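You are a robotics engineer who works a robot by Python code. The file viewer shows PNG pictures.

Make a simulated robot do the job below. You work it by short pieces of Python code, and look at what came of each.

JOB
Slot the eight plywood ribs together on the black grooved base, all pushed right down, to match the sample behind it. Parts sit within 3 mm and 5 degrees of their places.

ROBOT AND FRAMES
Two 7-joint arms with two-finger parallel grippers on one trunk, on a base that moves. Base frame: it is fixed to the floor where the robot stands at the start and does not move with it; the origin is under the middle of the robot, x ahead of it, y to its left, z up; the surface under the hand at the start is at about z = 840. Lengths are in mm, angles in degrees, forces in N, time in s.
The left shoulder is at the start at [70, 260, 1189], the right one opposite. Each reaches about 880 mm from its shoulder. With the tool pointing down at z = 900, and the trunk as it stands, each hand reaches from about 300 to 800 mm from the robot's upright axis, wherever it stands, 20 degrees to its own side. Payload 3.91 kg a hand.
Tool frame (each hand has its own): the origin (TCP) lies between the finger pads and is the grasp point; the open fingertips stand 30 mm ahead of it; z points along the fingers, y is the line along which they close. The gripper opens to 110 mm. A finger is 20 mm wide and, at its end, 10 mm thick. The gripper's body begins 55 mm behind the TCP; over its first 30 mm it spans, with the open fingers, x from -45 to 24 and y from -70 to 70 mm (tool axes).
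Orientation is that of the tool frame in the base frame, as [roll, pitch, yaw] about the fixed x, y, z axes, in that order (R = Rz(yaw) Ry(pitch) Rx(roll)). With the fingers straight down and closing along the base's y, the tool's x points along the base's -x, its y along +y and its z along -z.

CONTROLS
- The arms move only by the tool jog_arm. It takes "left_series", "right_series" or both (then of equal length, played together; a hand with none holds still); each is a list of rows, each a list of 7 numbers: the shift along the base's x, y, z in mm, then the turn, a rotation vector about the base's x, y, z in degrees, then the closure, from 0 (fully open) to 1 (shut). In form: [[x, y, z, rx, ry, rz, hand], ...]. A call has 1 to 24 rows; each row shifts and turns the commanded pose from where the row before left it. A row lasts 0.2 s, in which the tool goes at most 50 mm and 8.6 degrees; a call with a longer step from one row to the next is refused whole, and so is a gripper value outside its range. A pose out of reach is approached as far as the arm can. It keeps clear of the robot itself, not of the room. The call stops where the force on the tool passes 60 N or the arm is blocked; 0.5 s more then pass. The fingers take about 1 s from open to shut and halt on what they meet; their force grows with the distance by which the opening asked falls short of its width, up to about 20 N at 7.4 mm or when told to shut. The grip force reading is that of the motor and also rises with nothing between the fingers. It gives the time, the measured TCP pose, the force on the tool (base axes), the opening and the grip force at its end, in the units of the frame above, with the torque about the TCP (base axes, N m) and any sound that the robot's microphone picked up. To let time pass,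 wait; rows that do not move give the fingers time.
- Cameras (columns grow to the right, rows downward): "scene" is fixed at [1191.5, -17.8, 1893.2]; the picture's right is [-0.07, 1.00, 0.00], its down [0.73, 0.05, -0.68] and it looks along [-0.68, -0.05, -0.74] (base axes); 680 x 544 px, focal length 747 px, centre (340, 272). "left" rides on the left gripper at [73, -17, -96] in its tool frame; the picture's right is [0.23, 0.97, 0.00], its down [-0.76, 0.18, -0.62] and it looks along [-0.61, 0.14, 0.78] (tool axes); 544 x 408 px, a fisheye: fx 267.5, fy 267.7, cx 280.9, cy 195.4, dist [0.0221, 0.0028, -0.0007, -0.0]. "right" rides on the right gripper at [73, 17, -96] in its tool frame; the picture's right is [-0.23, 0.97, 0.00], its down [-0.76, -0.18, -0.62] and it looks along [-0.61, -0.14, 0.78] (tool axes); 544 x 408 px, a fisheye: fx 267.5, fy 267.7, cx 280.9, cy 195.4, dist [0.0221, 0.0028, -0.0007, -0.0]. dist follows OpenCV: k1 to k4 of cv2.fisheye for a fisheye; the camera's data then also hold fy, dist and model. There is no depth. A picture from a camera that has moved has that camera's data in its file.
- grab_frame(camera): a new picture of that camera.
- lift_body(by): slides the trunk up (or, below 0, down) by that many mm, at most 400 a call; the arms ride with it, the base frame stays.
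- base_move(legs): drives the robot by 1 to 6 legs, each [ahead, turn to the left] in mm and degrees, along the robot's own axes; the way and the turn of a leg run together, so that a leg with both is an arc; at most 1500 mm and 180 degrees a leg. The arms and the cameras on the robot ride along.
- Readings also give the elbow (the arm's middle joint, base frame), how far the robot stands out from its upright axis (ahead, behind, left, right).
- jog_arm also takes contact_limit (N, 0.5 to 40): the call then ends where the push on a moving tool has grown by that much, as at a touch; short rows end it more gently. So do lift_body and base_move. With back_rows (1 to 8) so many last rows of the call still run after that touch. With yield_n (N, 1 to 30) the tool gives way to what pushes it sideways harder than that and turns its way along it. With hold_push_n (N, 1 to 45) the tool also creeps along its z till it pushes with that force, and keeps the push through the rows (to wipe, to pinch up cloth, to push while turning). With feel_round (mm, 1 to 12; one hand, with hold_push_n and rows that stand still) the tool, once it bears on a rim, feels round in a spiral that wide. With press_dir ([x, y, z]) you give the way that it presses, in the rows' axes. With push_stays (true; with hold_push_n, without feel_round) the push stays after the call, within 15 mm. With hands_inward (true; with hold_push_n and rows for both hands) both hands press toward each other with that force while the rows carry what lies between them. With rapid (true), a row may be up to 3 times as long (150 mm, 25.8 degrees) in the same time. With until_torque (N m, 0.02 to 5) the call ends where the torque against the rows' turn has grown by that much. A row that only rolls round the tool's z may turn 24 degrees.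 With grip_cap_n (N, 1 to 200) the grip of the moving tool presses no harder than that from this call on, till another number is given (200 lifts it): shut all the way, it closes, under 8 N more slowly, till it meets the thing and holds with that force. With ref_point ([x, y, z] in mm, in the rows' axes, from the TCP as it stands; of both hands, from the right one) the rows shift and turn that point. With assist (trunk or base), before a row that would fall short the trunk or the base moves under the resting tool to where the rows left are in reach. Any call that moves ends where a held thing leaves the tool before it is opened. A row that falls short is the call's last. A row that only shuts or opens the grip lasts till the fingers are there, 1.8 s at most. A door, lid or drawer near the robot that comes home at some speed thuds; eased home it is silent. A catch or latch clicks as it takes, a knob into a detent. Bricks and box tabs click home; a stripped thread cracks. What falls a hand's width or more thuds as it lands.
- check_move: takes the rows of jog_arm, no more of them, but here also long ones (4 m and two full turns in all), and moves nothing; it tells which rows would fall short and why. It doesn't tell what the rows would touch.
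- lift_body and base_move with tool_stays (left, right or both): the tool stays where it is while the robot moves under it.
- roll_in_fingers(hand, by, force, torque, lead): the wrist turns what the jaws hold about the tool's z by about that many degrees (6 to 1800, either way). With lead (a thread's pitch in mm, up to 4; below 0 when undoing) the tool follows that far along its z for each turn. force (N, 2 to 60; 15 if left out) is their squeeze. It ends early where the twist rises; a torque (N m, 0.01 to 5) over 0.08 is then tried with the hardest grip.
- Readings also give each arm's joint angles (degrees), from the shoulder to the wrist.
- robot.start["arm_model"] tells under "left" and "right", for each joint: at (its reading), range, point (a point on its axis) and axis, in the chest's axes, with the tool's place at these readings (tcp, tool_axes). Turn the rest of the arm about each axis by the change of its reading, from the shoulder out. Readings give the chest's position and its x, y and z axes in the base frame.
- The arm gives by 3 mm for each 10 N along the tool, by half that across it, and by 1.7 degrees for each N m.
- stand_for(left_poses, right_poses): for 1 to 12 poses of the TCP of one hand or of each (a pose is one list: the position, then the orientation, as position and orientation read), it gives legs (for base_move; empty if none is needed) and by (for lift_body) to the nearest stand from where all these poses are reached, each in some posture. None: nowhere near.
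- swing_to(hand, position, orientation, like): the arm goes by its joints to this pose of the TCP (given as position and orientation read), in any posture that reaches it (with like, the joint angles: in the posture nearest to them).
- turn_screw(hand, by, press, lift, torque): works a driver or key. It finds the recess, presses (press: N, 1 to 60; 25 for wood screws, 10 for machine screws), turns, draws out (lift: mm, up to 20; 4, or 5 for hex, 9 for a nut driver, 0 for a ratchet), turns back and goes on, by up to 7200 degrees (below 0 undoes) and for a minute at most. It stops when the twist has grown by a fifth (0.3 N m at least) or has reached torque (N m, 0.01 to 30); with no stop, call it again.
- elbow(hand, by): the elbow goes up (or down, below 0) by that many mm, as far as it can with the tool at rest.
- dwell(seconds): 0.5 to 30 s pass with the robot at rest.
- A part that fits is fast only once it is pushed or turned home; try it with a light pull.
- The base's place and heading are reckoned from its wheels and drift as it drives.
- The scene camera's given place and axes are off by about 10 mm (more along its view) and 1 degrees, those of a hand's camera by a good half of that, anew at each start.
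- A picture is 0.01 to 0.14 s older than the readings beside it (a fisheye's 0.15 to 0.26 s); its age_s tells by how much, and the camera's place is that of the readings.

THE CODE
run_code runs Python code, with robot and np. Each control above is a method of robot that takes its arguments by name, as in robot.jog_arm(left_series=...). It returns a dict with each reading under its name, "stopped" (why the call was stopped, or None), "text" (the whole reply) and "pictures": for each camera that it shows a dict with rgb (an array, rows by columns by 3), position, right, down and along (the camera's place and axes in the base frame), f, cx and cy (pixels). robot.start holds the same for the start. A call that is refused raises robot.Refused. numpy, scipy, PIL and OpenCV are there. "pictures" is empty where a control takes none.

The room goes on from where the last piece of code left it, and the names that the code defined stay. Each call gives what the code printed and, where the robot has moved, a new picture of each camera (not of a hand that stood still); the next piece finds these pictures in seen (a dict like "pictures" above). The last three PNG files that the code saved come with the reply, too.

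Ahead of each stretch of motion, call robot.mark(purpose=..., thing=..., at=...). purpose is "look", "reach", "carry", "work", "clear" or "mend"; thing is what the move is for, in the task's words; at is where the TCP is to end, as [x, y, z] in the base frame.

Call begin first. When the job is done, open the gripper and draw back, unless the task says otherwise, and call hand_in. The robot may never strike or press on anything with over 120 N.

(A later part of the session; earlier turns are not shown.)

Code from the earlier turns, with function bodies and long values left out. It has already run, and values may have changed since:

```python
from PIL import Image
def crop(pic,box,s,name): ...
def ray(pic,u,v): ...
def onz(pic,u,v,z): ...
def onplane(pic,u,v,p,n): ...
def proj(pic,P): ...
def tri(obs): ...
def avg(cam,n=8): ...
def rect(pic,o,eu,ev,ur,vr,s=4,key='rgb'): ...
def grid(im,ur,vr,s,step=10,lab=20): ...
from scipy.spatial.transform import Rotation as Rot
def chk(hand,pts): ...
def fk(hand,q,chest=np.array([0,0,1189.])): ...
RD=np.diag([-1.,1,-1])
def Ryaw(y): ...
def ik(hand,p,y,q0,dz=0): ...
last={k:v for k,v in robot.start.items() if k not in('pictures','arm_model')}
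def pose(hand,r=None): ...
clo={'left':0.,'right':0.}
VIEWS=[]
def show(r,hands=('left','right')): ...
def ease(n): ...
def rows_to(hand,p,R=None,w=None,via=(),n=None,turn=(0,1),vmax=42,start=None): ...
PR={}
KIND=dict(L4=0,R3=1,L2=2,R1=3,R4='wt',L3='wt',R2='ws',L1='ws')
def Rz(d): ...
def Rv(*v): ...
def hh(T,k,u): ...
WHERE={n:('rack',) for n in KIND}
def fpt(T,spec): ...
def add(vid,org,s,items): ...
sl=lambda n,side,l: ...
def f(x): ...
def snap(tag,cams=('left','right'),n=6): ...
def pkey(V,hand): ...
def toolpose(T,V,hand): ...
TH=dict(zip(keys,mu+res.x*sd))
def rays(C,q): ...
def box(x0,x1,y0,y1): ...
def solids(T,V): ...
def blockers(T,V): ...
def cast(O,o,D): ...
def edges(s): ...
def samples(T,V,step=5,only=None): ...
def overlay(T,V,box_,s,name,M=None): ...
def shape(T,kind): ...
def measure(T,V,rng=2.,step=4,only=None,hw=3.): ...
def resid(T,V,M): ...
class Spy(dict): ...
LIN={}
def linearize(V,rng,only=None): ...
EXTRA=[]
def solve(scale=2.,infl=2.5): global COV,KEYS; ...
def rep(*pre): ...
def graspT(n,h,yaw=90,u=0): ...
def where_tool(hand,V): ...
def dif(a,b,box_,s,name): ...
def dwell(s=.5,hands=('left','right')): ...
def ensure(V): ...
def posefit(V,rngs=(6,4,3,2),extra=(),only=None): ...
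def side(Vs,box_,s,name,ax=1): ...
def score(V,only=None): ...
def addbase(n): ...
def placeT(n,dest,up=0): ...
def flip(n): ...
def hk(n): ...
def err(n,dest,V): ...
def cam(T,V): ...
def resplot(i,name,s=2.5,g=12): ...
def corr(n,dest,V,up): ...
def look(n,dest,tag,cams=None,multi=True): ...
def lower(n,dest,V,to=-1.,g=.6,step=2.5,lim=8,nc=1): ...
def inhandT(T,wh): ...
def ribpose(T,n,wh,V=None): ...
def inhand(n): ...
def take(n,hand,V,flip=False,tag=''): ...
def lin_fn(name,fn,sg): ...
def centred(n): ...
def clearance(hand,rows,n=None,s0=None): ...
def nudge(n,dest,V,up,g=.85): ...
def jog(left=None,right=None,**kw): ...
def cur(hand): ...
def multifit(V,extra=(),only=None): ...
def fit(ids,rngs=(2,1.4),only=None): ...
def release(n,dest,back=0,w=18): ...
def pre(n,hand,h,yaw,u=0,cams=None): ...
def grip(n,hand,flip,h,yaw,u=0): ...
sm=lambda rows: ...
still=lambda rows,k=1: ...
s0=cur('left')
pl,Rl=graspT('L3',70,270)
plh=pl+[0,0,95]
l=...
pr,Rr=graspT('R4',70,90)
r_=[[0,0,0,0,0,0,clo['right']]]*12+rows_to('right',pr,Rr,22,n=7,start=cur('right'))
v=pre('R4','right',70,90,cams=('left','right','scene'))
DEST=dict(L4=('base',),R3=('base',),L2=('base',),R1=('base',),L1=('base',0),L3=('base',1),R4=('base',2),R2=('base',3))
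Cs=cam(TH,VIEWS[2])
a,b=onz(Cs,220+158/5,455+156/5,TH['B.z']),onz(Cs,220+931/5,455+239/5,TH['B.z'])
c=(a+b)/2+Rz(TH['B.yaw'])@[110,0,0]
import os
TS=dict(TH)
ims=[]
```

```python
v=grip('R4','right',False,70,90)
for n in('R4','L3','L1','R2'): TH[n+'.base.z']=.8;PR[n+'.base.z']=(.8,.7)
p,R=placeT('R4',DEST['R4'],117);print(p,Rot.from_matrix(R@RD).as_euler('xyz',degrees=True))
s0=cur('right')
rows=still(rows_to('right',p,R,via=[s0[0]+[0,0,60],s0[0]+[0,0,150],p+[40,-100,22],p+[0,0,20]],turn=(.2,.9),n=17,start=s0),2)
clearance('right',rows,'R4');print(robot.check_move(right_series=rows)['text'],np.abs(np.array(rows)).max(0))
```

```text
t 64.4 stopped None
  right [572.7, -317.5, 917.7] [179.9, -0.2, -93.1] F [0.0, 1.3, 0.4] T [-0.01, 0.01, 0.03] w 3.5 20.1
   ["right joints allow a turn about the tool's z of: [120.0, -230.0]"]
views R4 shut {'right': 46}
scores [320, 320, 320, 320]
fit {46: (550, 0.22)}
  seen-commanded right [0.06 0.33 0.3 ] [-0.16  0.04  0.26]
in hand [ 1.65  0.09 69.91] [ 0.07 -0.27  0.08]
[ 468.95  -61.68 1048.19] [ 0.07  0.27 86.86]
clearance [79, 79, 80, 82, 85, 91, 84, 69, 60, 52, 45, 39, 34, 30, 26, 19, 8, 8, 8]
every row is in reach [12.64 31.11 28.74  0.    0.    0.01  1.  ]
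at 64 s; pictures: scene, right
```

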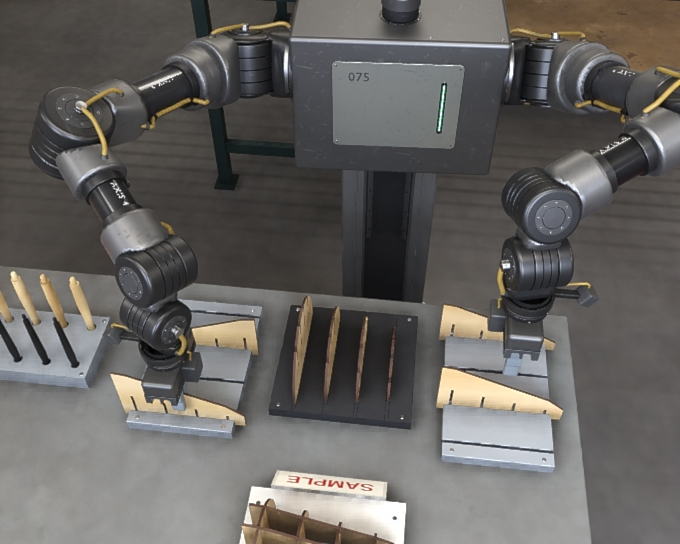

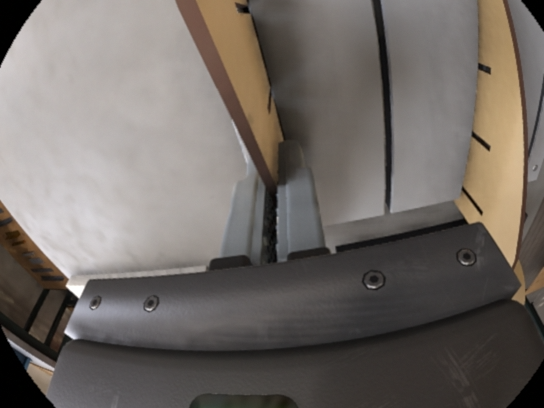

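```python
robot.mark(purpose='carry',thing='tall wedge rib into the far inner slots',at=(p-[0,0,117]).round(1).tolist())
jog(right=rows)
v=look('R4',DEST['R4'],'R4 hover',('right','left','scene'))
def cross(n,V):
    p,R=ribpose(TH,n,V['where'][n],V);B=Rz(TH['B.yaw']);out=[]
    for m in('L4','R3','L2','R1'):
        k=KIND[m];u=(DEST[n][1]-1.5)*TH['pa'];h=hh(TH,k,u);q,Q=ribpose(TH,m,('base',))
        out.append((B.T@(p+R@[(k-1.5)*TH['pb'],0,0]-q-Q@[u,TH['tab']+h*.75,0]))[:2])
    print('cross dx',np.array(out)[:,0],'dy',np.array(out)[:,1])
cross('R4',v['right']);rep('L4.base','R3.base','L2.base','R1.base')
overlay(TH,v['right'],(0,0,544,290),2.5,'a.png');crop(v['scene'],(260,230,440,440),5,'c.png');crop(v['right'],(160,0,400,240),4.5,'b.png')
```

```text
t 68.3 stopped None
  right [469.4, -61.5, 1050.1] [179.8, -0.2, -93.1] F [0.1, -1.1, -0.2] T [-0.02, 0.03, -0.01] w 3.5 19.8
   ["right joints allow a turn about the tool's z of: [70.0, -280.0]"]
views R4 hover {'right': 47, 'left': 48, 'scene': 49}
scores [411, 410, 411, 411]
scores [424, 424, 424, 424]
fit {47: (648, 0.16), 48: (735, 0.22), 49: (1235, 0.21)}
  seen-commanded right [ 0.51 -0.13  1.17] [0.12 0.3  0.05]
  seen-commanded left [-0.07 -0.2   0.35] [ 0.04  0.01 -0.05]
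ERR R4 pos [  0.19  -0.29 117.79] rot [-0.06  0.39 -0.01]
  tool (array([ 469.46,  -61.81, 1049.36]), array([ 0.38,  0.17, 86.92])) slip [ 0.1  -0.16  0.25 -0.06  0.17  0.07]
cross dx [ 0.09  0.07  0.18 -0.44] dy [ 0.02 -0.03 -0.03 -0.61]
L2.base.u -0.05±0.06; L2.base.n -0.20±0.06; L2.base.z 0.73±0.15; L2.base.yaw -0.06±0.02; L2.base.lean 0.04±0.05; L2.base.pitch 0.06±0.05; R1.base.u 0.55±0.07; R1.base.n 0.19±0.11; R1.base.z 0.47±0.15; R1.base.yaw -0.07±0.05; R1.base.lean -0.17±0.13; R1.base.pitch 0.12±0.07; R3.base.u 0.08±0.14; R3.base.n -0.22±0.11; R3.base.z 0.98±0.19; R3.base.yaw -0.04±0.04; R3.base.lean 0.02±0.08; R3.base.pitch 0.03±0.10; L4.base.u -0.22±0.27; L4.base.n -0.07±0.13; L4.base.z 0.73±0.42; L4.base.yaw -0.01±0.08; L4.base.lean 0.14±0.08; L4.base.pitch 0.18±0.26
at 68 s; pictures: scene, right, a.png, c.png, b.png
```

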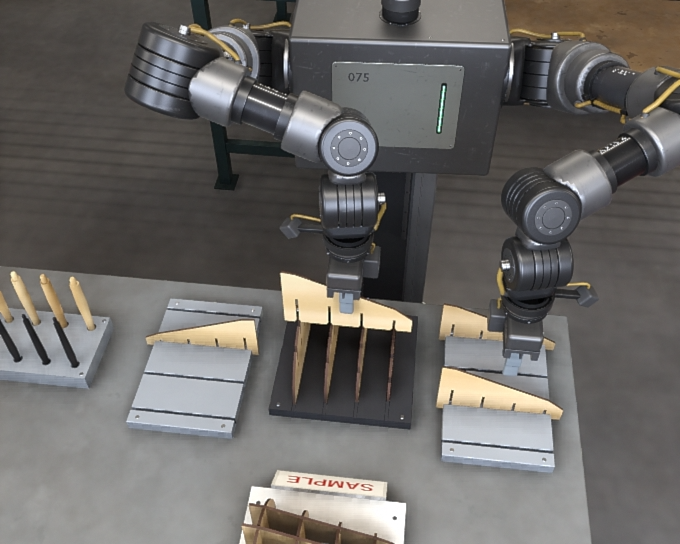

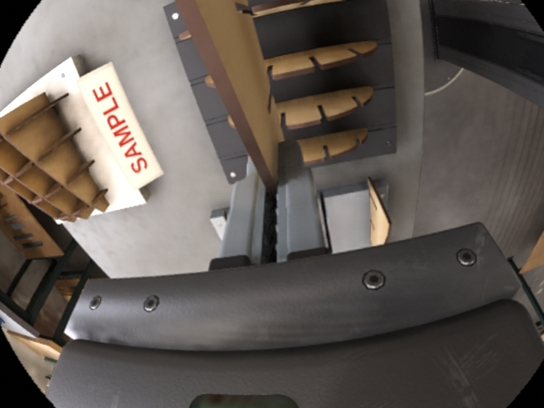

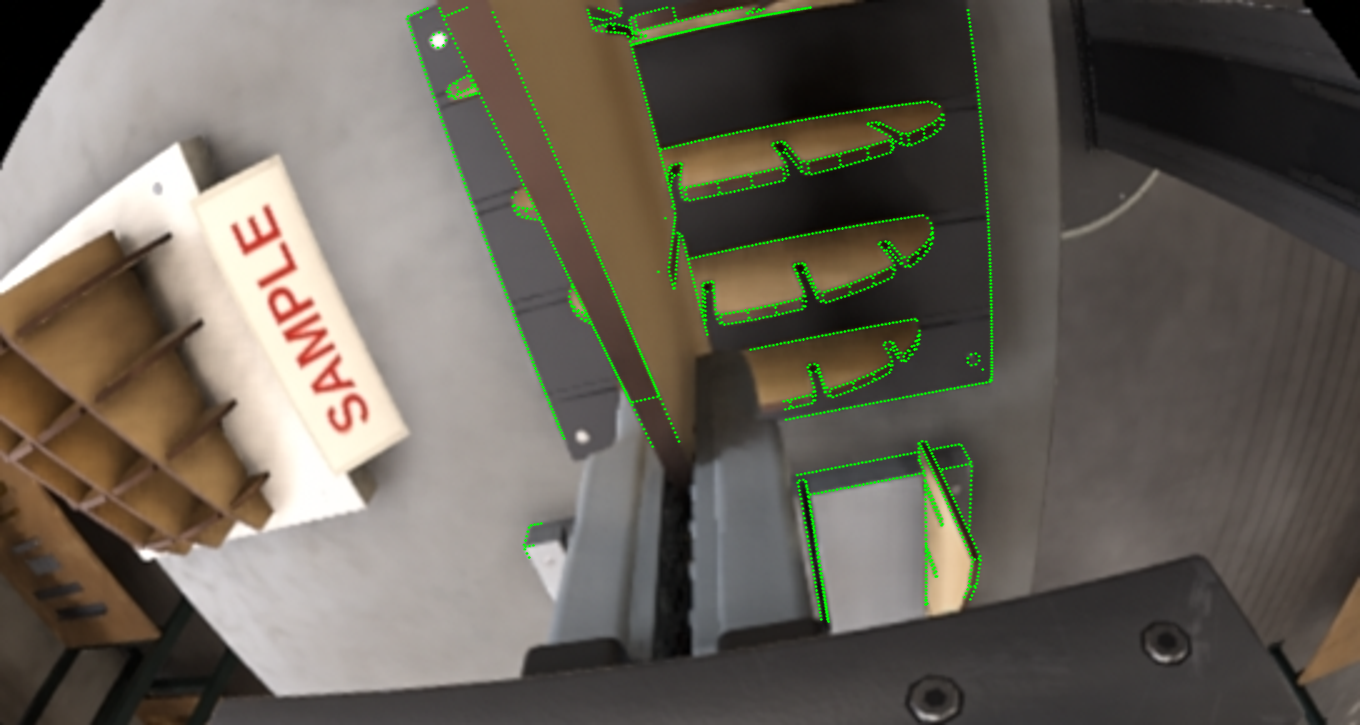

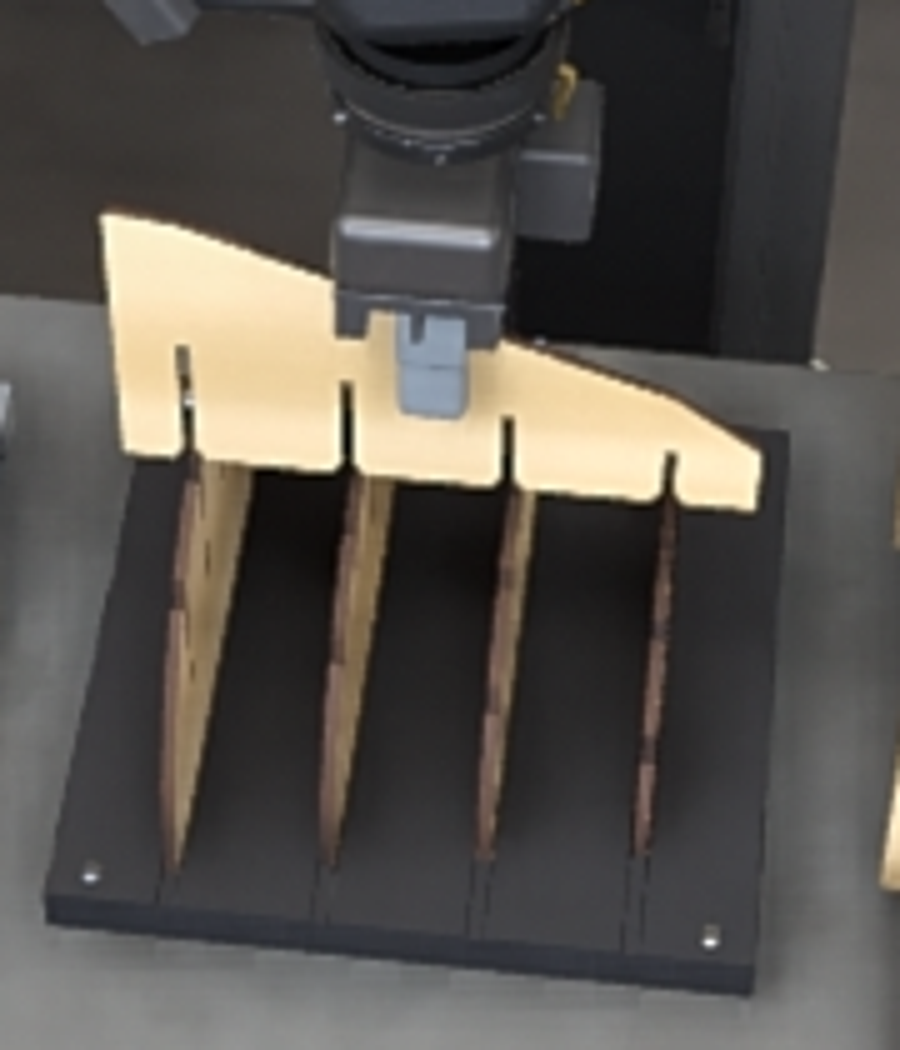

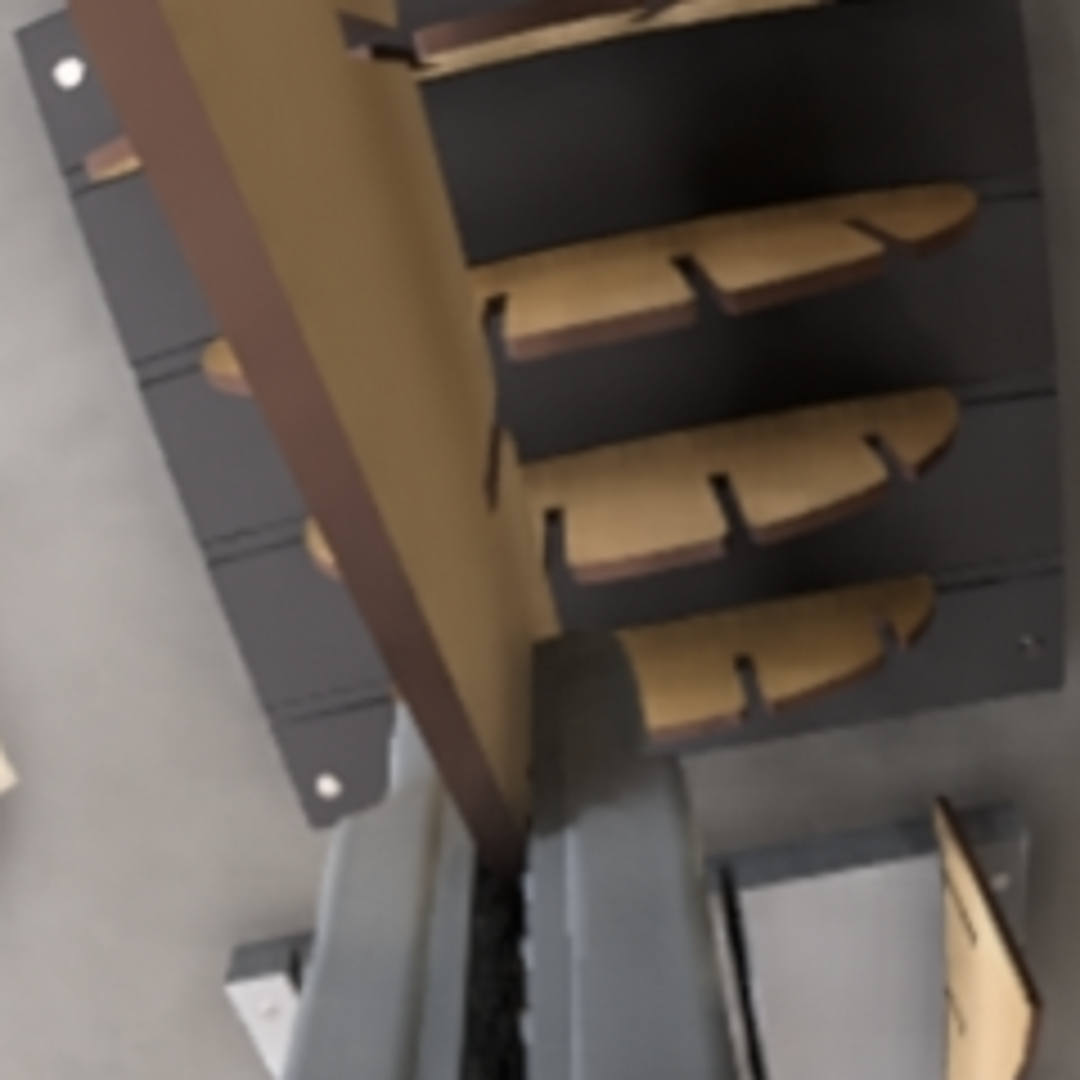

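```python
TH['R4.base.u']=-.2;TH['R4.base.n']=.15
lower('R4',DEST['R4'],v['right'],to=61,g=.6,step=5,lim=6)
v=look('R4',DEST['R4'],'R4 half',('right',));cross('R4',v['right'])
```

```text
t 71.1 stopped None
  right [467.7, -62.8, 993.6] [180.0, -0.2, -93.0] F [0.7, -0.3, -0.7] T [-0.02, -0.02, 0.06] w 3.5 20.2
   ["right joints allow a turn about the tool's z of: [70.0, -280.0]"]
views R4 half {'right': 50}
scores [408, 408, 408, 408]
fit {50: (689, 0.23)}
  seen-commanded right [-0.54 -0.53  2.29] [-0.23  0.16 -0.02]
ERR R4 pos [-0.5  -1.01 63.4 ] rot [-0.35  0.28  0.01]
  tool (array([468.61, -62.31, 994.87]), array([ 0.3 ,  0.37, 86.9 ])) slip [-0.02 -0.11  0.23 -0.03  0.25  0.03]
cross dx [-0.69 -0.55 -0.52 -1.18] dy [-0.79 -0.72 -0.75 -1.33]
at 71 s; pictures: scene, right
```

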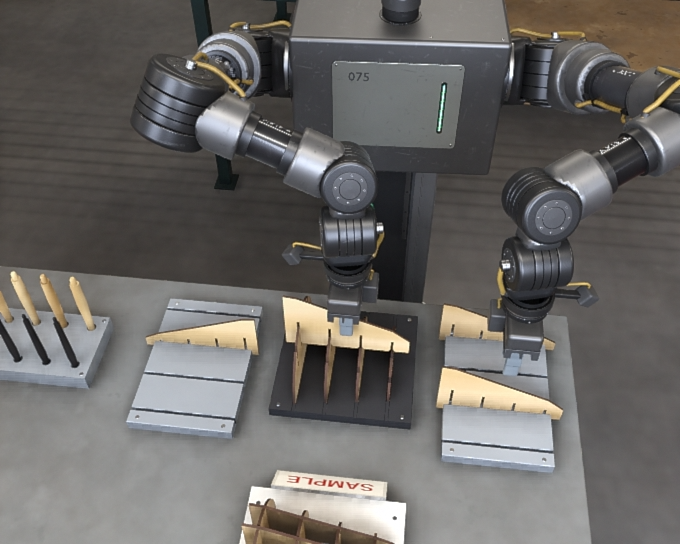

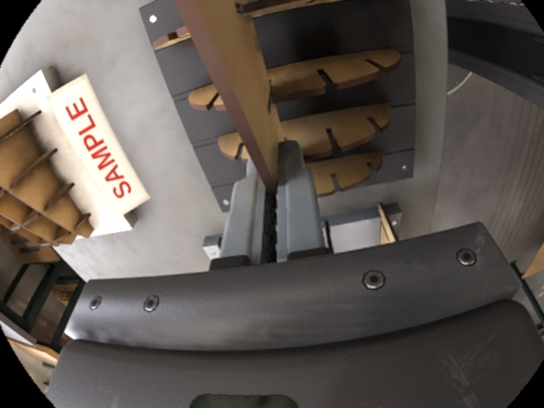

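```python
PR['R4.base.u']=(-.2,.4);PR['R4.base.n']=(.1,.3);TH['R4.base.u']=-.2;TH['R4.base.n']=.1
lower('R4',DEST['R4'],v['right'],to=-2,g=.8,step=4,lim=10)
v=look('R4',DEST['R4'],'R4 in',('right','scene'));cross('R4',v['right']);crop(v['scene'],(260,250,440,440),5,'c.png')
```

```text
t 75.4 stopped stopped in row 17 (right hand): the force on the tool changed by as much as was asked; the commanded pose now lies on the row's line, as far along as the tool got
  right [470.7, -62.1, 932.0] [-179.5, 0.1, -93.3] F [0.9, 0.5, 0.6] T [-0.07, 0.02, 0.07] w 3.5 20.0
   ["right joints allow a turn about the tool's z of: [70.0, -280.0]", "stopped in row 17 (right hand): the force on the tool changed by as much as was asked; the commanded pose now lies on the row's line, as far along as the tool got"]
views R4 in {'right': 51, 'scene': 52}
scores [404, 404, 404, 404]
fit {51: (774, 0.28), 52: (1081, 0.21)}
  seen-commanded right [-1.77  0.41 -1.03] [ 0.14  0.16 -0.01]
ERR R4 pos [ 0.33  0.61 -0.54] rot [ 0.29 -0.3  -0.18]
  tool (array([468.93, -61.69, 930.97]), array([-0.33, -0.23, 86.69])) slip [-0.   -0.12  0.2  -0.07  0.21  0.01]
cross dx [0.07 0.33 0.49 0.04] dy [0.28 0.66 0.68 0.07]
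at 75 s; pictures: scene, right, c.png
```

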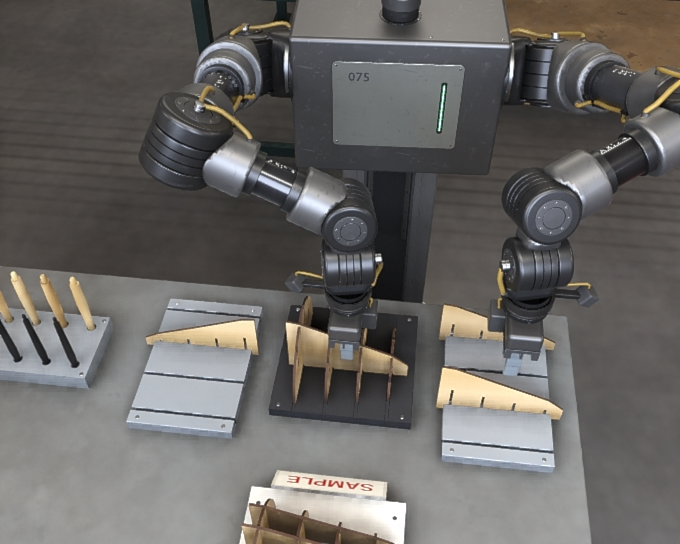

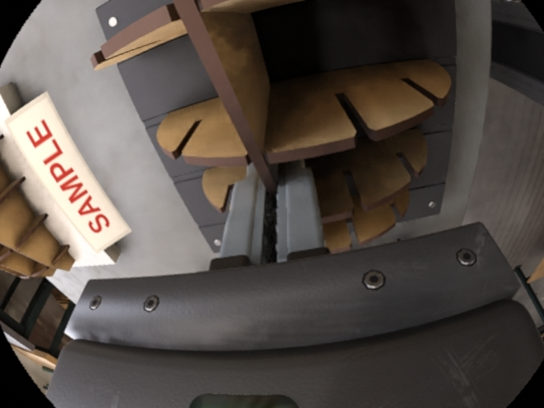

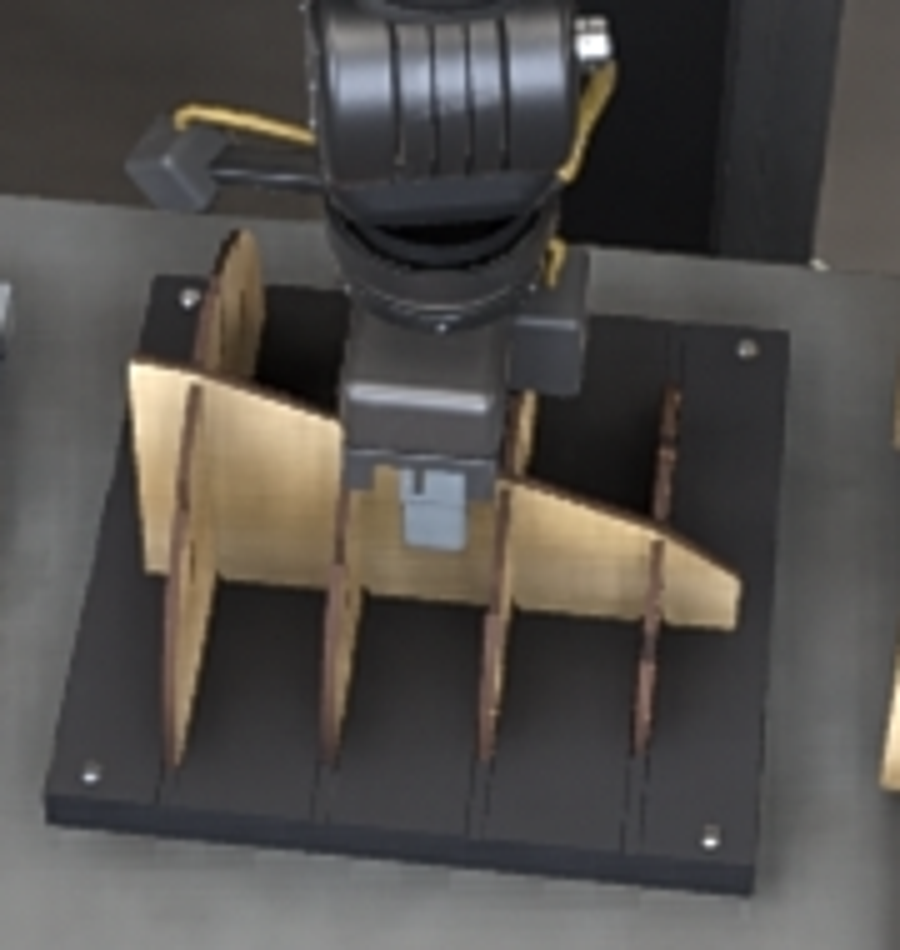

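```python
EP=[0]
def epoch():
    EP[0]+=1;ren={}
    for n,w in WHERE.items():
        if w[0]!='base': continue
        for a,s in dict(u=.3,n=.2,z=.15,yaw=.1,lean=.35,pitch=.1).items():
            k=f'{n}.base.{a}';o=f'old{EP[0]}.{n}.{a}';ren[k]=o;PR[o]=(PR[k][0],PR[k][1]*2);TH[o]=TH[k]
            for e in EXTRA:
                if k in e[0]: e[0][o]=e[0].pop(k)
            EXTRA.append(({k:1,o:-1},0,s))
    for L in LIN.values(): L['ks']=[ren.get(k,k) for k in L['ks']]
del LIN[50];epoch();fit([51,52]);cross('R4',v['right']);err('R4',DEST['R4'],v['right'])
release('R4',DEST['R4'],w=16)
s0=cur('right');pr,Rr=graspT('R2',55,90);prh=pr+[0,0,95]
r_=rows_to('right',prh,Rr,26,via=[s0[0]+[0,0,60],s0[0]+[0,0,105],prh+[15,90,35]],n=15,start=s0)
pl,Rl=graspT('L3',70,270)
l=[[0,0,0,0,0,0,clo['left']]]*8+rows_to('left',pl,Rl,22,n=7,start=cur('left'))
clearance('left',l);clearance('right',r_);c=robot.check_move(left_series=l,right_series=r_)['text'];print(c);print(np.cumsum(np.array(r_),0)[:7,:3].round(1))
```

```text
fit {51: (793, 0.22), 52: (1092, 0.2)}
  seen-commanded right [ 0.12  0.2  -0.05] [-0.06  0.05  0.02]
cross dx [0.2  0.22 0.28 0.34] dy [0.02 0.51 0.56 0.08]
ERR R4 pos [ 0.25  0.56 -0.67] rot [ 0.14 -0.23 -0.07]
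t 76.1 stopped None
  right [470.6, -62.1, 931.8] [-179.6, 0.1, -93.3] F [0.3, 0.8, 0.2] T [0.02, 0.02, 0.03] w 16.4 0.1
   ["right joints allow a turn about the tool's z of: [70.0, -280.0]"]
clearance [47, 47, 47, 47, 47, 47, 47, 47, 40, 29, 15, 9, 8, 8, 9]
clearance [6, 6, 6, 10, 27, 41, 32, 30, 29, 39, 51, 49, 50, 50, 50]
every row is in reach
[[  0.    0.   10.6]
 [  0.    0.   26.1]
 [  0.    0.   46.1]
 [  0.    0.   70.1]
 [ -1.1  -7.9  94.3]
 [ -4.9 -36.3 102. ]
 [ -9.1 -67.3 103.7]]
at 76 s; pictures: scene, right
```

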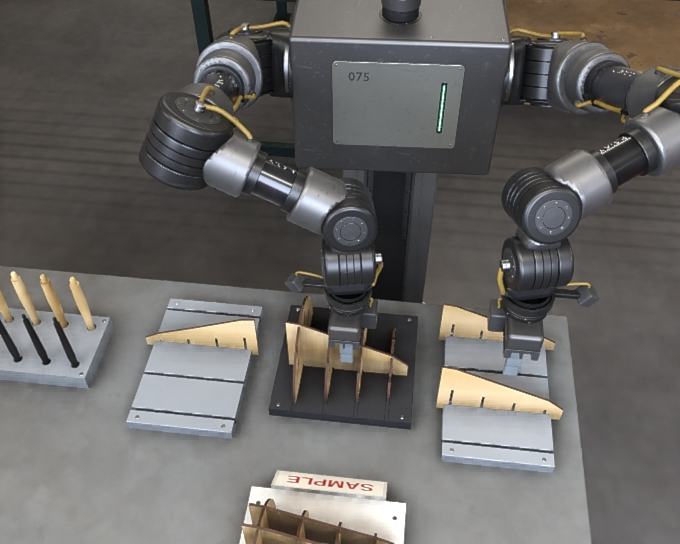

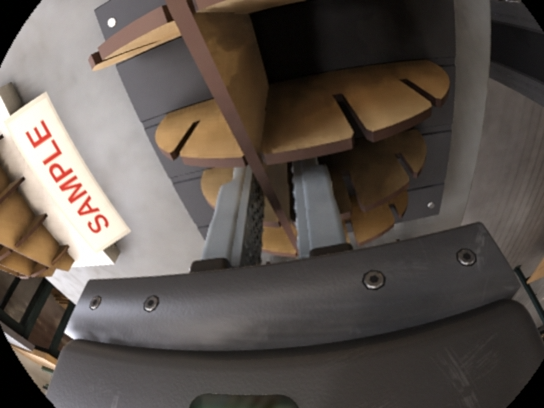

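```python
TH['R4.base.z']=.2
for n in('R4','L3','L1','R2'): TH[n+'.base.z']=.3;PR[n+'.base.z']=(.3,.7)
TH['R4.base.u']=.3;TH['R4.base.n']=.3;PR['R4.base.u']=(.3,.3);PR['R4.base.n']=(.3,.3)
robot.mark(purpose='reach',thing='second tall wedge rib (left hand); low wedge rib (right hand)',at=pl.round(1).tolist())
jog(still(l,2),still(r_,2))
v=pre('L3','left',70,270,cams=('left','right','scene'));rep('R4.base')
```

```text
t 79.8 stopped None
  left [528.5, 183.6, 920.0] [180.0, -0.3, 86.7] F [0.4, 0.7, 0.5] T [0.0, -0.01, -0.02] w 21.5 0.1
  right [432.3, -311.2, 998.5] [-179.9, 0.1, -93.3] F [-0.1, 0.4, 0.1] T [-0.01, -0.02, 0.01] w 26.5 0.0
   ["left joints allow a turn about the tool's z of: [250.0, -100.0]", "right joints allow a turn about the tool's z of: [90.0, -250.0]"]
views L3 pre {'left': 53, 'right': 54, 'scene': 55}
scores [402, 402, 402, 402]
scores [304, 304, 304, 304]
fit {53: (704, 0.23), 54: (543, 0.24), 55: (1193, 0.18)}
  seen-commanded left [-1.67 -0.61  1.14] [ 0.37 -0.15 -0.09]
  seen-commanded right [-1.21 -0.72  0.83] [ 0.27 -0.17  0.03]
off [-1.7  -0.6   1.06] [ 0.37 -0.15 -0.09]
R4.base.u 0.35±0.19; R4.base.n 0.30±0.21; R4.base.z 0.42±0.37; R4.base.yaw 0.00±0.13; R4.base.lean -0.41±0.21; R4.base.pitch 0.09±0.19
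at 80 s; pictures: scene, right, left
```

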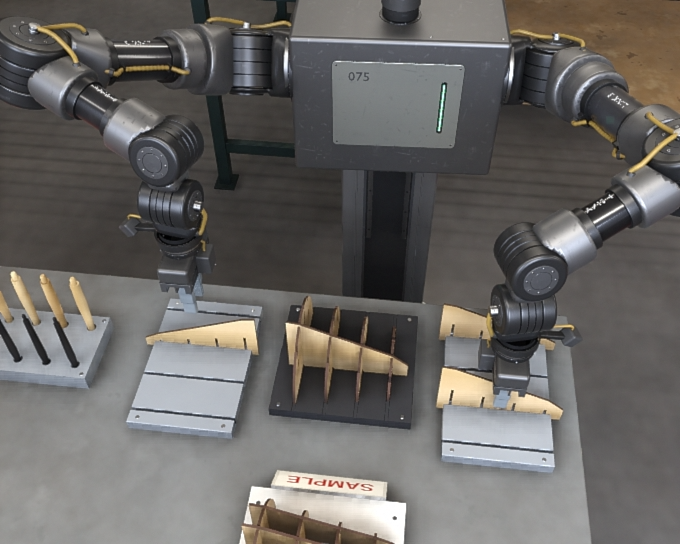

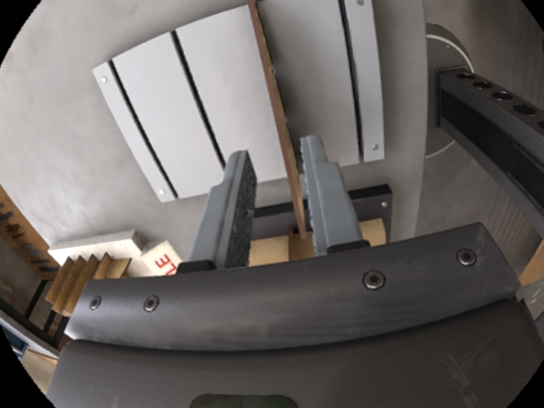

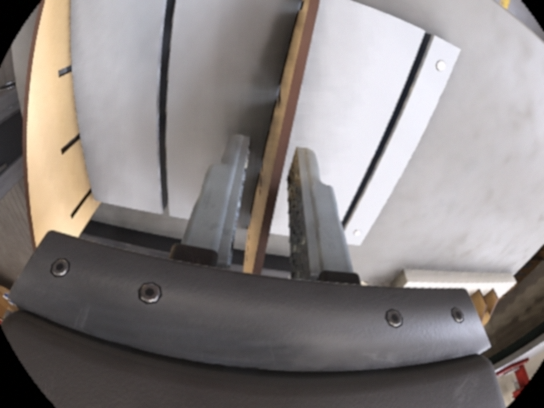

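```python
v=grip('L3','left',False,70,270)
TH['L3.base.u']=.2;TH['L3.base.n']=.05;PR['L3.base.u']=(.2,.3)
p,R=placeT('L3',DEST['L3'],117);print(p,Rot.from_matrix(R@RD).as_euler('xyz',degrees=True))
s0=cur('left')
rows=still(rows_to('left',p,R,via=[s0[0]+[0,0,60],s0[0]+[0,0,145],p+[40,100,22],p+[0,0,20]],turn=(.2,.9),n=17,start=s0),2)
clearance('left',rows,'L3');print(robot.check_move(left_series=rows)['text'],np.abs(np.array(rows)).max(0))
```

```text
t 80.7 stopped None
  left [529.2, 183.1, 919.7] [-179.6, 0.3, 86.6] F [0.6, -0.9, -0.2] T [0.04, -0.02, -0.01] w 3.1 20.5
   ["left joints allow a turn about the tool's z of: [250.0, -100.0]"]
views L3 shut {'left': 56}
scores [356, 356, 356, 356]
fit {56: (639, 0.22)}
  seen-commanded left [ 0.31  0.54 -0.17] [-0.33  0.32 -0.06]
in hand [ 0.43  0.51 70.84] [-0.27  0.24 -0.05]
[ 432.72  -61.51 1049.64] [ -0.27  -0.24 -93.27]
clearance [67, 67, 67, 67, 74, 88, 97, 89, 78, 67, 56, 47, 38, 27, 24, 18, 7, 7, 7]
every row is in reach [11.85 30.04 27.91  0.    0.    0.    1.  ]
at 81 s; pictures: scene, left
```

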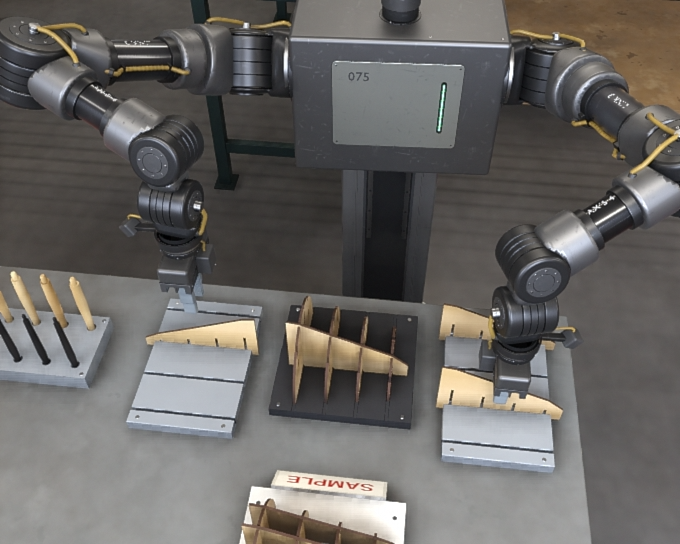

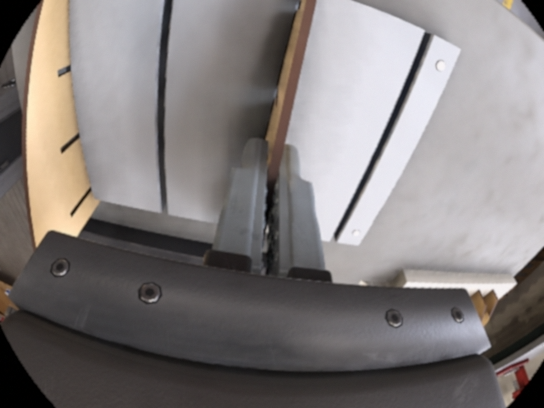

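```python
robot.mark(purpose='carry',thing='second tall wedge rib into the near inner slots',at=(p-[0,0,117]).round(1).tolist())
jog(left=rows)
v=look('L3',DEST['L3'],'L3 hover',('left','scene'));cross('L3',v['left']);rep('L4.base','R3.base','L2.base','R1.base','R4.base')
overlay(TH,v['left'],(0,0,544,290),2.5,'a.png')
```

```text
t 84.6 stopped None
  left [433.4, -62.2, 1048.8] [-179.7, 0.3, 86.7] F [0.6, 0.0, -0.8] T [0.0, 0.0, -0.03] w 3.1 19.8
   ["left joints allow a turn about the tool's z of: [190.0, -70.0]"]
views L3 hover {'left': 57, 'scene': 58}
scores [445, 445, 445, 445]
fit {57: (768, 0.26), 58: (1412, 0.2)}
  seen-commanded left [ 0.57  0.49 -1.14] [-0.2   0.05  0.08]
ERR L3 pos [ -0.03   0.22 116.22] rot [-0.01  0.52 -0.14]
  tool (array([ 433.29,  -61.02, 1048.5 ]), array([ -0.31,  -0.44, -93.18])) slip [-0.36  0.07 -0.39  0.49  0.19  0.22]
cross dx [0.04 0.01 0.08 0.17] dy [0.09 0.55 0.52 0.  ]
L2.base.u -0.13±0.11; L2.base.n -0.02±0.13; L2.base.z 0.55±0.16; L2.base.yaw 0.02±0.05; L2.base.lean 0.06±0.11; L2.base.pitch 0.07±0.08; R1.base.u -0.01±0.13; R1.base.n 0.24±0.11; R1.base.z 0.30±0.17; R1.base.yaw -0.07±0.07; R1.base.lean -0.17±0.13; R1.base.pitch -0.00±0.11; R3.base.u -0.21±0.10; R3.base.n -0.01±0.11; R3.base.z 0.58±0.15; R3.base.yaw 0.02±0.04; R3.base.lean 0.08±0.08; R3.base.pitch 0.08±0.07; L4.base.u -0.43±0.14; L4.base.n -0.00±0.12; L4.base.z 0.72±0.20; L4.base.yaw 0.05±0.06; L4.base.lean -0.21±0.07; L4.base.pitch 0.11±0.10; R4.base.u 0.34±0.14; R4.base.n 0.21±0.11; R4.base.z 0.43±0.17; R4.base.yaw 0.04±0.07; R4.base.lean -0.27±0.10; R4.base.pitch -0.00±0.11
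at 85 s; pictures: scene, left, a.png
```

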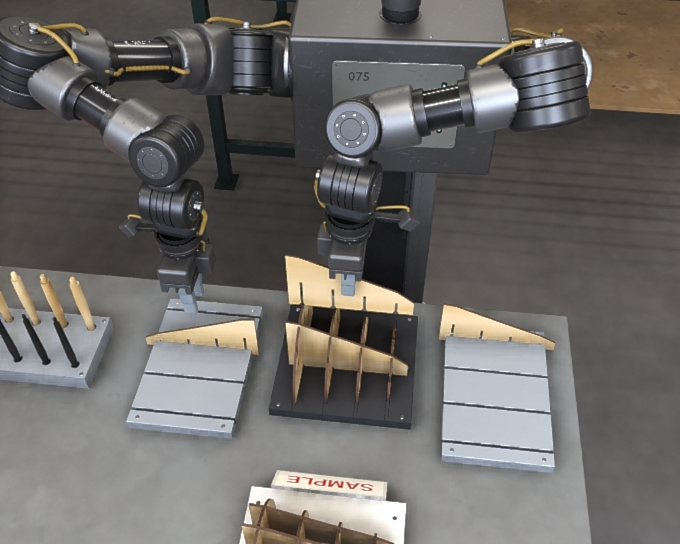

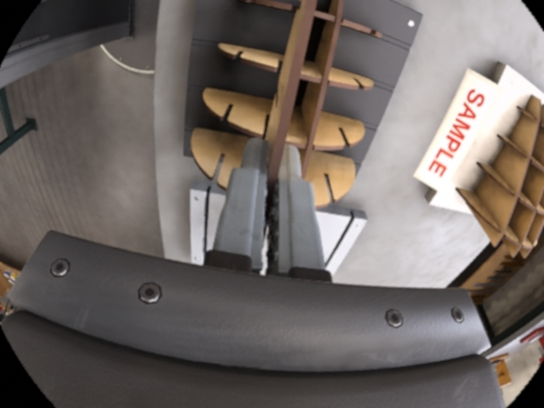

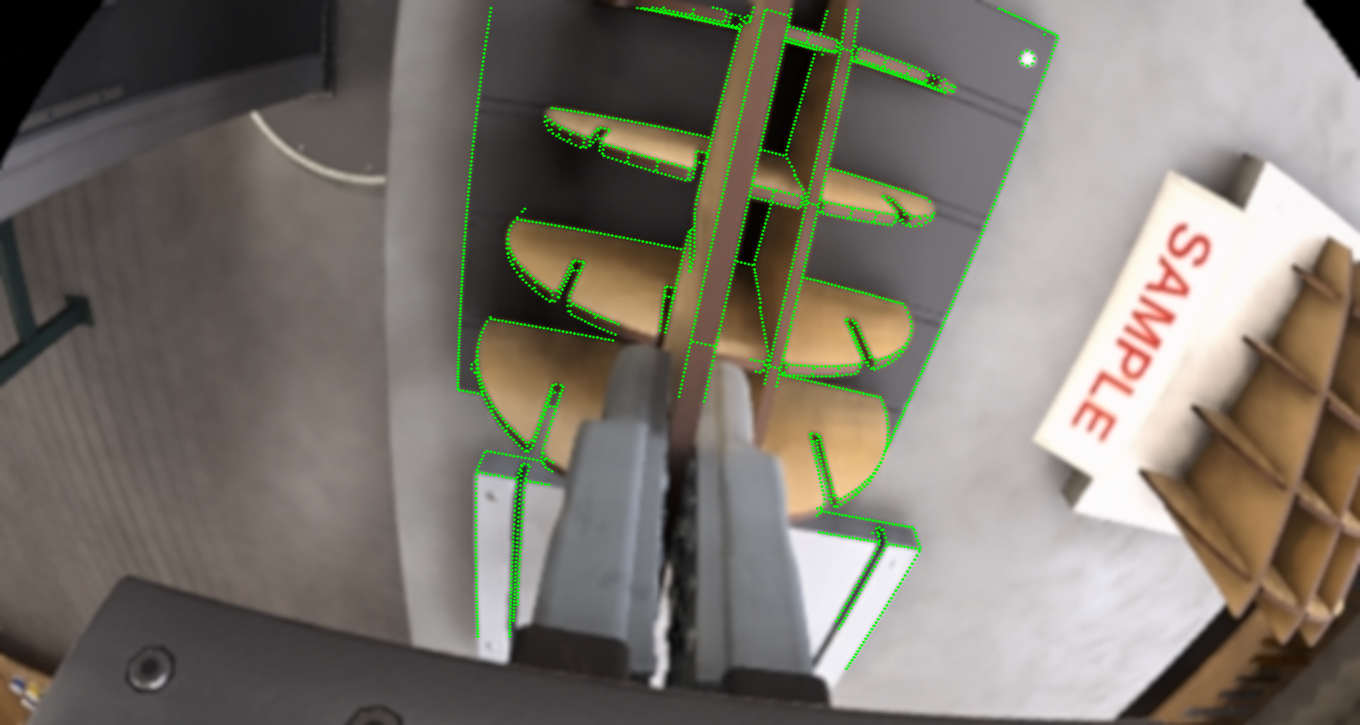

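```python
lower('L3',DEST['L3'],v['left'],to=-3,g=.7,step=5,lim=10)
epoch();v=look('L3',DEST['L3'],'L3 in',('left','scene'));cross('L3',v['left']);crop(v['scene'],(260,250,440,440),5,'c.png')
```

```text
t 90.3 stopped stopped in row 24 (left hand): the force on the tool changed by as much as was asked; the commanded pose now lies on the row's line, as far along as the tool got
  left [433.0, -61.9, 932.1] [179.7, 0.2, 86.9] F [0.4, 0.2, 0.9] T [-0.03, 0.0, 0.0] w 3.1 19.9
   ["left joints allow a turn about the tool's z of: [170.0, -70.0]", "stopped in row 24 (left hand): the force on the tool changed by as much as was asked; the commanded pose now lies on the row's line, as far along as the tool got"]
views L3 in {'left': 59, 'scene': 60}
scores [468, 468, 468, 468]
fit {59: (881, 0.23), 60: (1183, 0.2)}
  seen-commanded left [ 0.11  0.59 -0.01] [-0.2   0.23 -0.18]
ERR L3 pos [ 0.29  0.09 -0.03] rot [ 0.08  0.1  -0.23]
  tool (array([433.11, -61.31, 932.09]), array([  0.08,  -0.41, -93.28])) slip [-0.35  0.02 -0.56  0.44  0.25  0.21]
cross dx [0.02 0.11 0.25 0.45] dy [0.25 0.13 0.21 0.18]
at 90 s; pictures: scene, left, c.png
```

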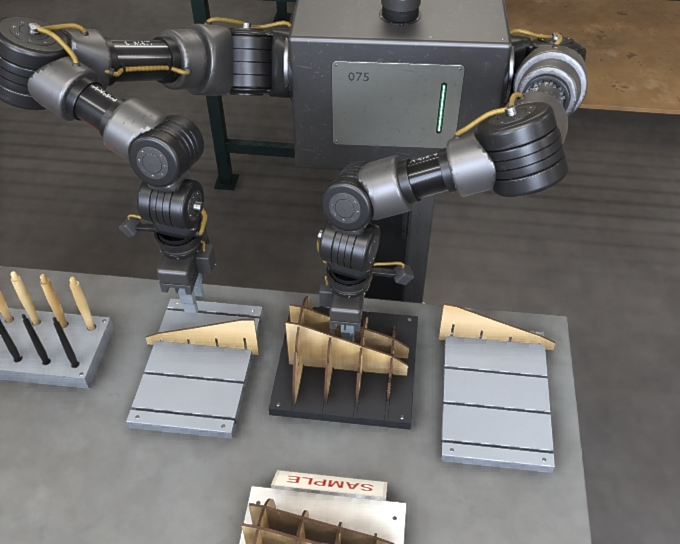

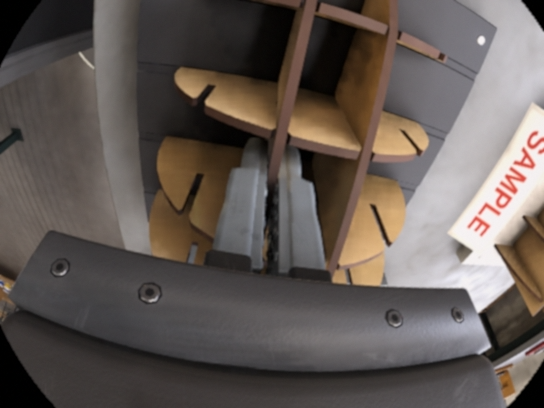

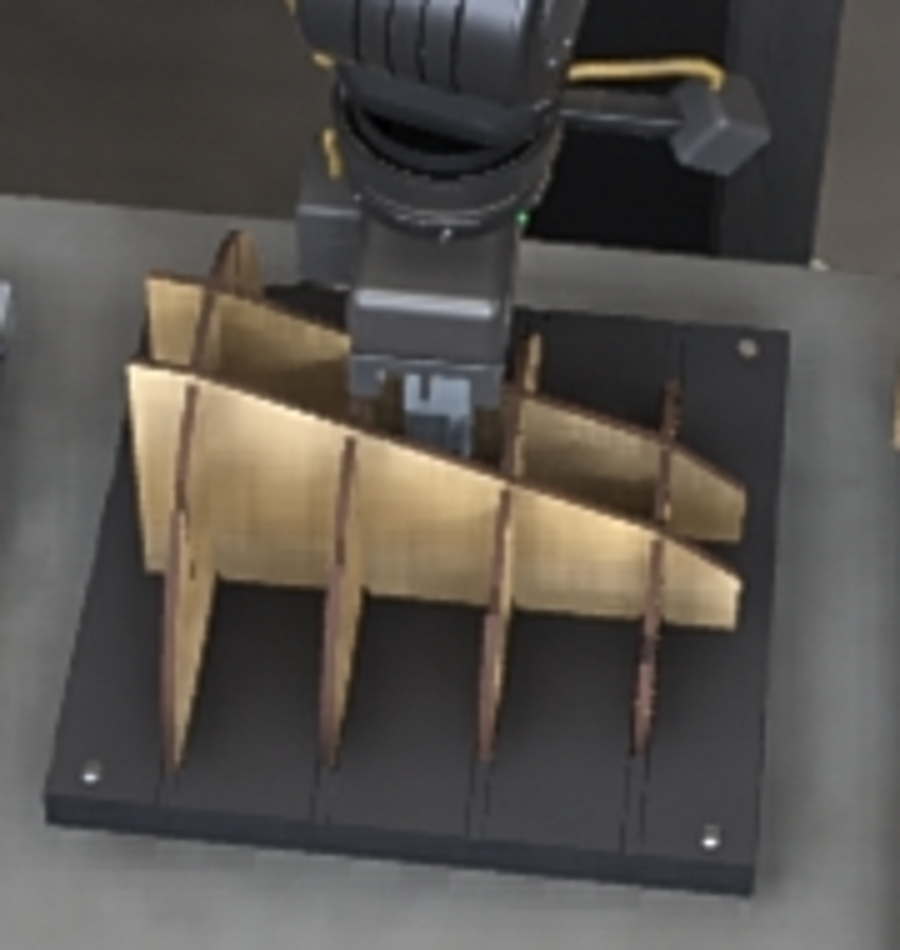

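```python
release('L3',DEST['L3'],w=16)
s0=cur('left');pl,Rl=graspT('L1',56,270);plh=pl+[0,0,95]
l=rows_to('left',plh,Rl,24,via=[s0[0]+[0,0,50],s0[0]+[0,0,90],plh+[15,-90,25]],n=15,start=s0)
pr,Rr=graspT('R2',56,90)
r_=[[0,0,0,0,0,0,clo['right']]]*8+rows_to('right',pr,Rr,22,n=7,start=cur('right'))
clearance('left',l);clearance('right',r_);c=robot.check_move(left_series=l,right_series=r_)['text'];print(c);print(np.cumsum(np.array(l),0)[:7,:3].round(1))
assert c.startswith('every') and last['left_grip_width']>14
robot.mark(purpose='reach',thing='low wedge ribs in the racks',at=pr.round(1).tolist())
jog(still(l,2),still(r_,2))
v=pre('R2','right',56,90,cams=('left','right','scene'));rep('R4.base','L3.base')
```

```text
t 91.1 stopped None
  left [433.5, -60.0, 933.3] [179.7, 0.2, 86.9] F [0.2, -0.4, 0.0] T [0.01, 0.02, 0.0] w 16.2 0.1
   ["left joints allow a turn about the tool's z of: [170.0, -70.0]"]
clearance [6, 6, 6, 9, 26, 48, 60, 64, 50, 47, 45, 45, 46, 49, 50]
clearance [51, 51, 51, 51, 51, 51, 51, 51, 44, 32, 17, 9, 8, 8, 8]
every row is in reach
[[  0.    0.   10.2]
 [  0.    0.   25.1]
 [  0.    0.   44.4]
 [  0.    0.   67.5]
 [ -2.9  16.7  84.3]
 [ -7.6  44.5  89.3]
 [-12.7  74.2  91. ]]
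t 94.7 stopped None
  left [388.9, 188.8, 998.8] [179.7, -0.3, 86.8] F [0.2, 0.2, -0.4] T [0.02, 0.0, 0.01] w 22.4 0.0
  right [431.5, -310.6, 905.0] [-180.0, 0.1, -93.3] F [-0.2, 0.6, 0.5] T [-0.02, -0.01, -0.01] w 23.3 0.1
   ["left joints allow a turn about the tool's z of: [270.0, -70.0]", "right joints allow a turn about the tool's z of: [90.0, -250.0]"]
views R2 pre {'left': 61, 'right': 62, 'scene': 63}
scores [358, 358, 358, 358]
scores [357, 357, 357, 357]
fit {61: (607, 0.2), 62: (636, 0.25), 63: (1294, 0.18)}
  seen-commanded left [-0.93 -0.79 -0.92] [ 0.05 -0.45 -0.02]
  seen-commanded right [-0.21  0.91  0.87] [ 0.05 -0.13 -0.06]
off [-0.21  0.87  0.89] [ 0.05 -0.13 -0.06]
R4.base.u 0.28±0.11; R4.base.n 0.25±0.10; R4.base.z 0.46±0.13; R4.base.yaw 0.11±0.05; R4.base.lean -0.20±0.08; R4.base.pitch -0.03±0.08; L3.base.u 0.28±0.24; L3.base.n 0.03±0.28; L3.base.z 0.19±0.59; L3.base.yaw 0.01±0.17; L3.base.lean -0.01±0.40; L3.base.pitch -0.01±0.25
at 95 s; pictures: scene, right, left
```

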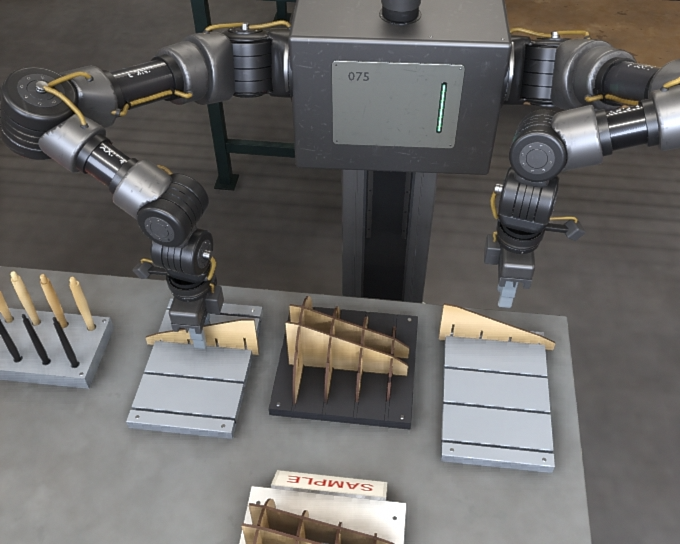

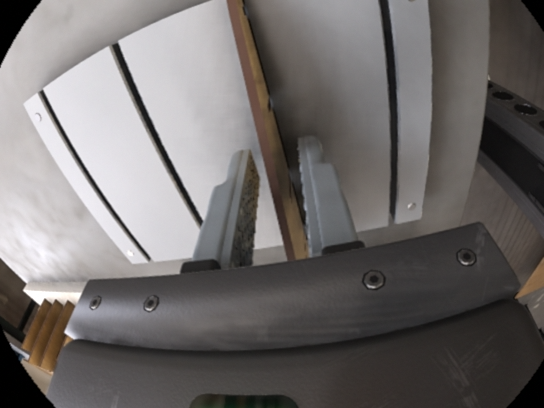

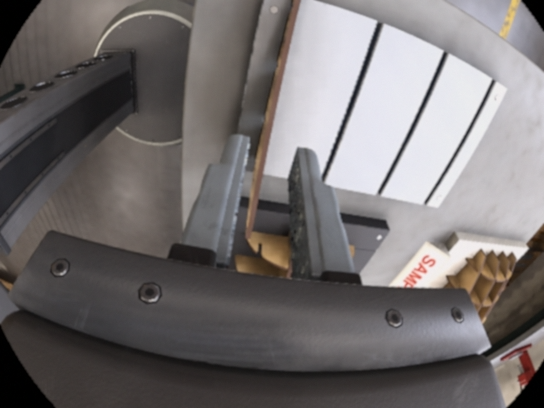

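```python
v=grip('R2','right',False,56,90)
for n in('R2','L1'): TH[n+'.base.u']=.25;TH[n+'.base.n']=.05;PR[n+'.base.u']=(.25,.3)
p,R=placeT('R2',DEST['R2'],124);print(p,Rot.from_matrix(R@RD).as_euler('xyz',degrees=True))
s0=cur('right')
rows=rows_to('right',p,None,via=[s0[0]+[0,0,70],s0[0]+[0,0,150],p+[-20,-100,14]],n=24,start=s0)
a=np.array([0,0,5.6]+[8.45]*20+[5.4]);print(a.sum())
e=Rot.from_matrix(R@(Rz(180)@s0[1]).T).as_rotvec(degrees=True);print(e)
for i in range(24): rows[i][5]=float(a[i])
rows[-1][3:6]=Rot.from_matrix(Rv(*e)@Rz(a[-1])).as_rotvec(degrees=True).tolist()
for i,d_ in enumerate((3,8,6,0,-3,-4,-5,-5)): rows[i][2]+=d_
print(np.cumsum(np.array(rows),0)[:10,:6].round(0))
clearance('right',rows,'R2');print(robot.check_move(right_series=rows)['text'],np.abs(np.array(rows)).max(0))
```

```text
t 95.5 stopped None
  right [432.9, -310.3, 906.6] [-179.8, -0.3, -93.2] F [0.6, 0.3, 1.3] T [0.02, 0.01, 0.0] w 3.7 19.8
   ["right joints allow a turn about the tool's z of: [90.0, -250.0]"]
views R2 shut {'right': 64}
scores [333, 333, 333, 209]
fit {64: (592, 0.28)}
  seen-commanded right [0.34 0.19 0.43] [-0.45 -0.06  0.04]
in hand [ 0.65  0.26 57.31] [-0.22 -0.38 -0.13]
[ 504.59  -66.44 1043.24] [ -0.22   0.38 -93.33]
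180.0
[ 0.    0.01 -0.11]
[[  0.   0.  10.   0.   0.   0.]
 [  0.   0.  27.   0.   0.   0.]
 [  0.   0.  43.   0.   0.   6.]
 [  0.   0.  56.   0.   0.  14.]
 [  0.   0.  68.   0.   0.  22.]
 [  0.   0.  81.   0.   0.  31.]
 [  0.   0.  94.   0.   0.  39.]
 [  0.   0. 108.   0.   0.  48.]
 [  2.   4. 127.   0.   0.  56.]
 [  7.  19. 141.   0.   0.  65.]]
clearance [58, 58, 58, 58, 61, 69, 80, 92, 105, 110, 101, 88, 74, 55, 39, 27, 22, 21, 19, 17, 15, 15, 18, 24]
every row is in reach [ 7.44 20.7  19.48  0.    0.01  8.45  1.  ]
at 96 s; pictures: scene, right
```

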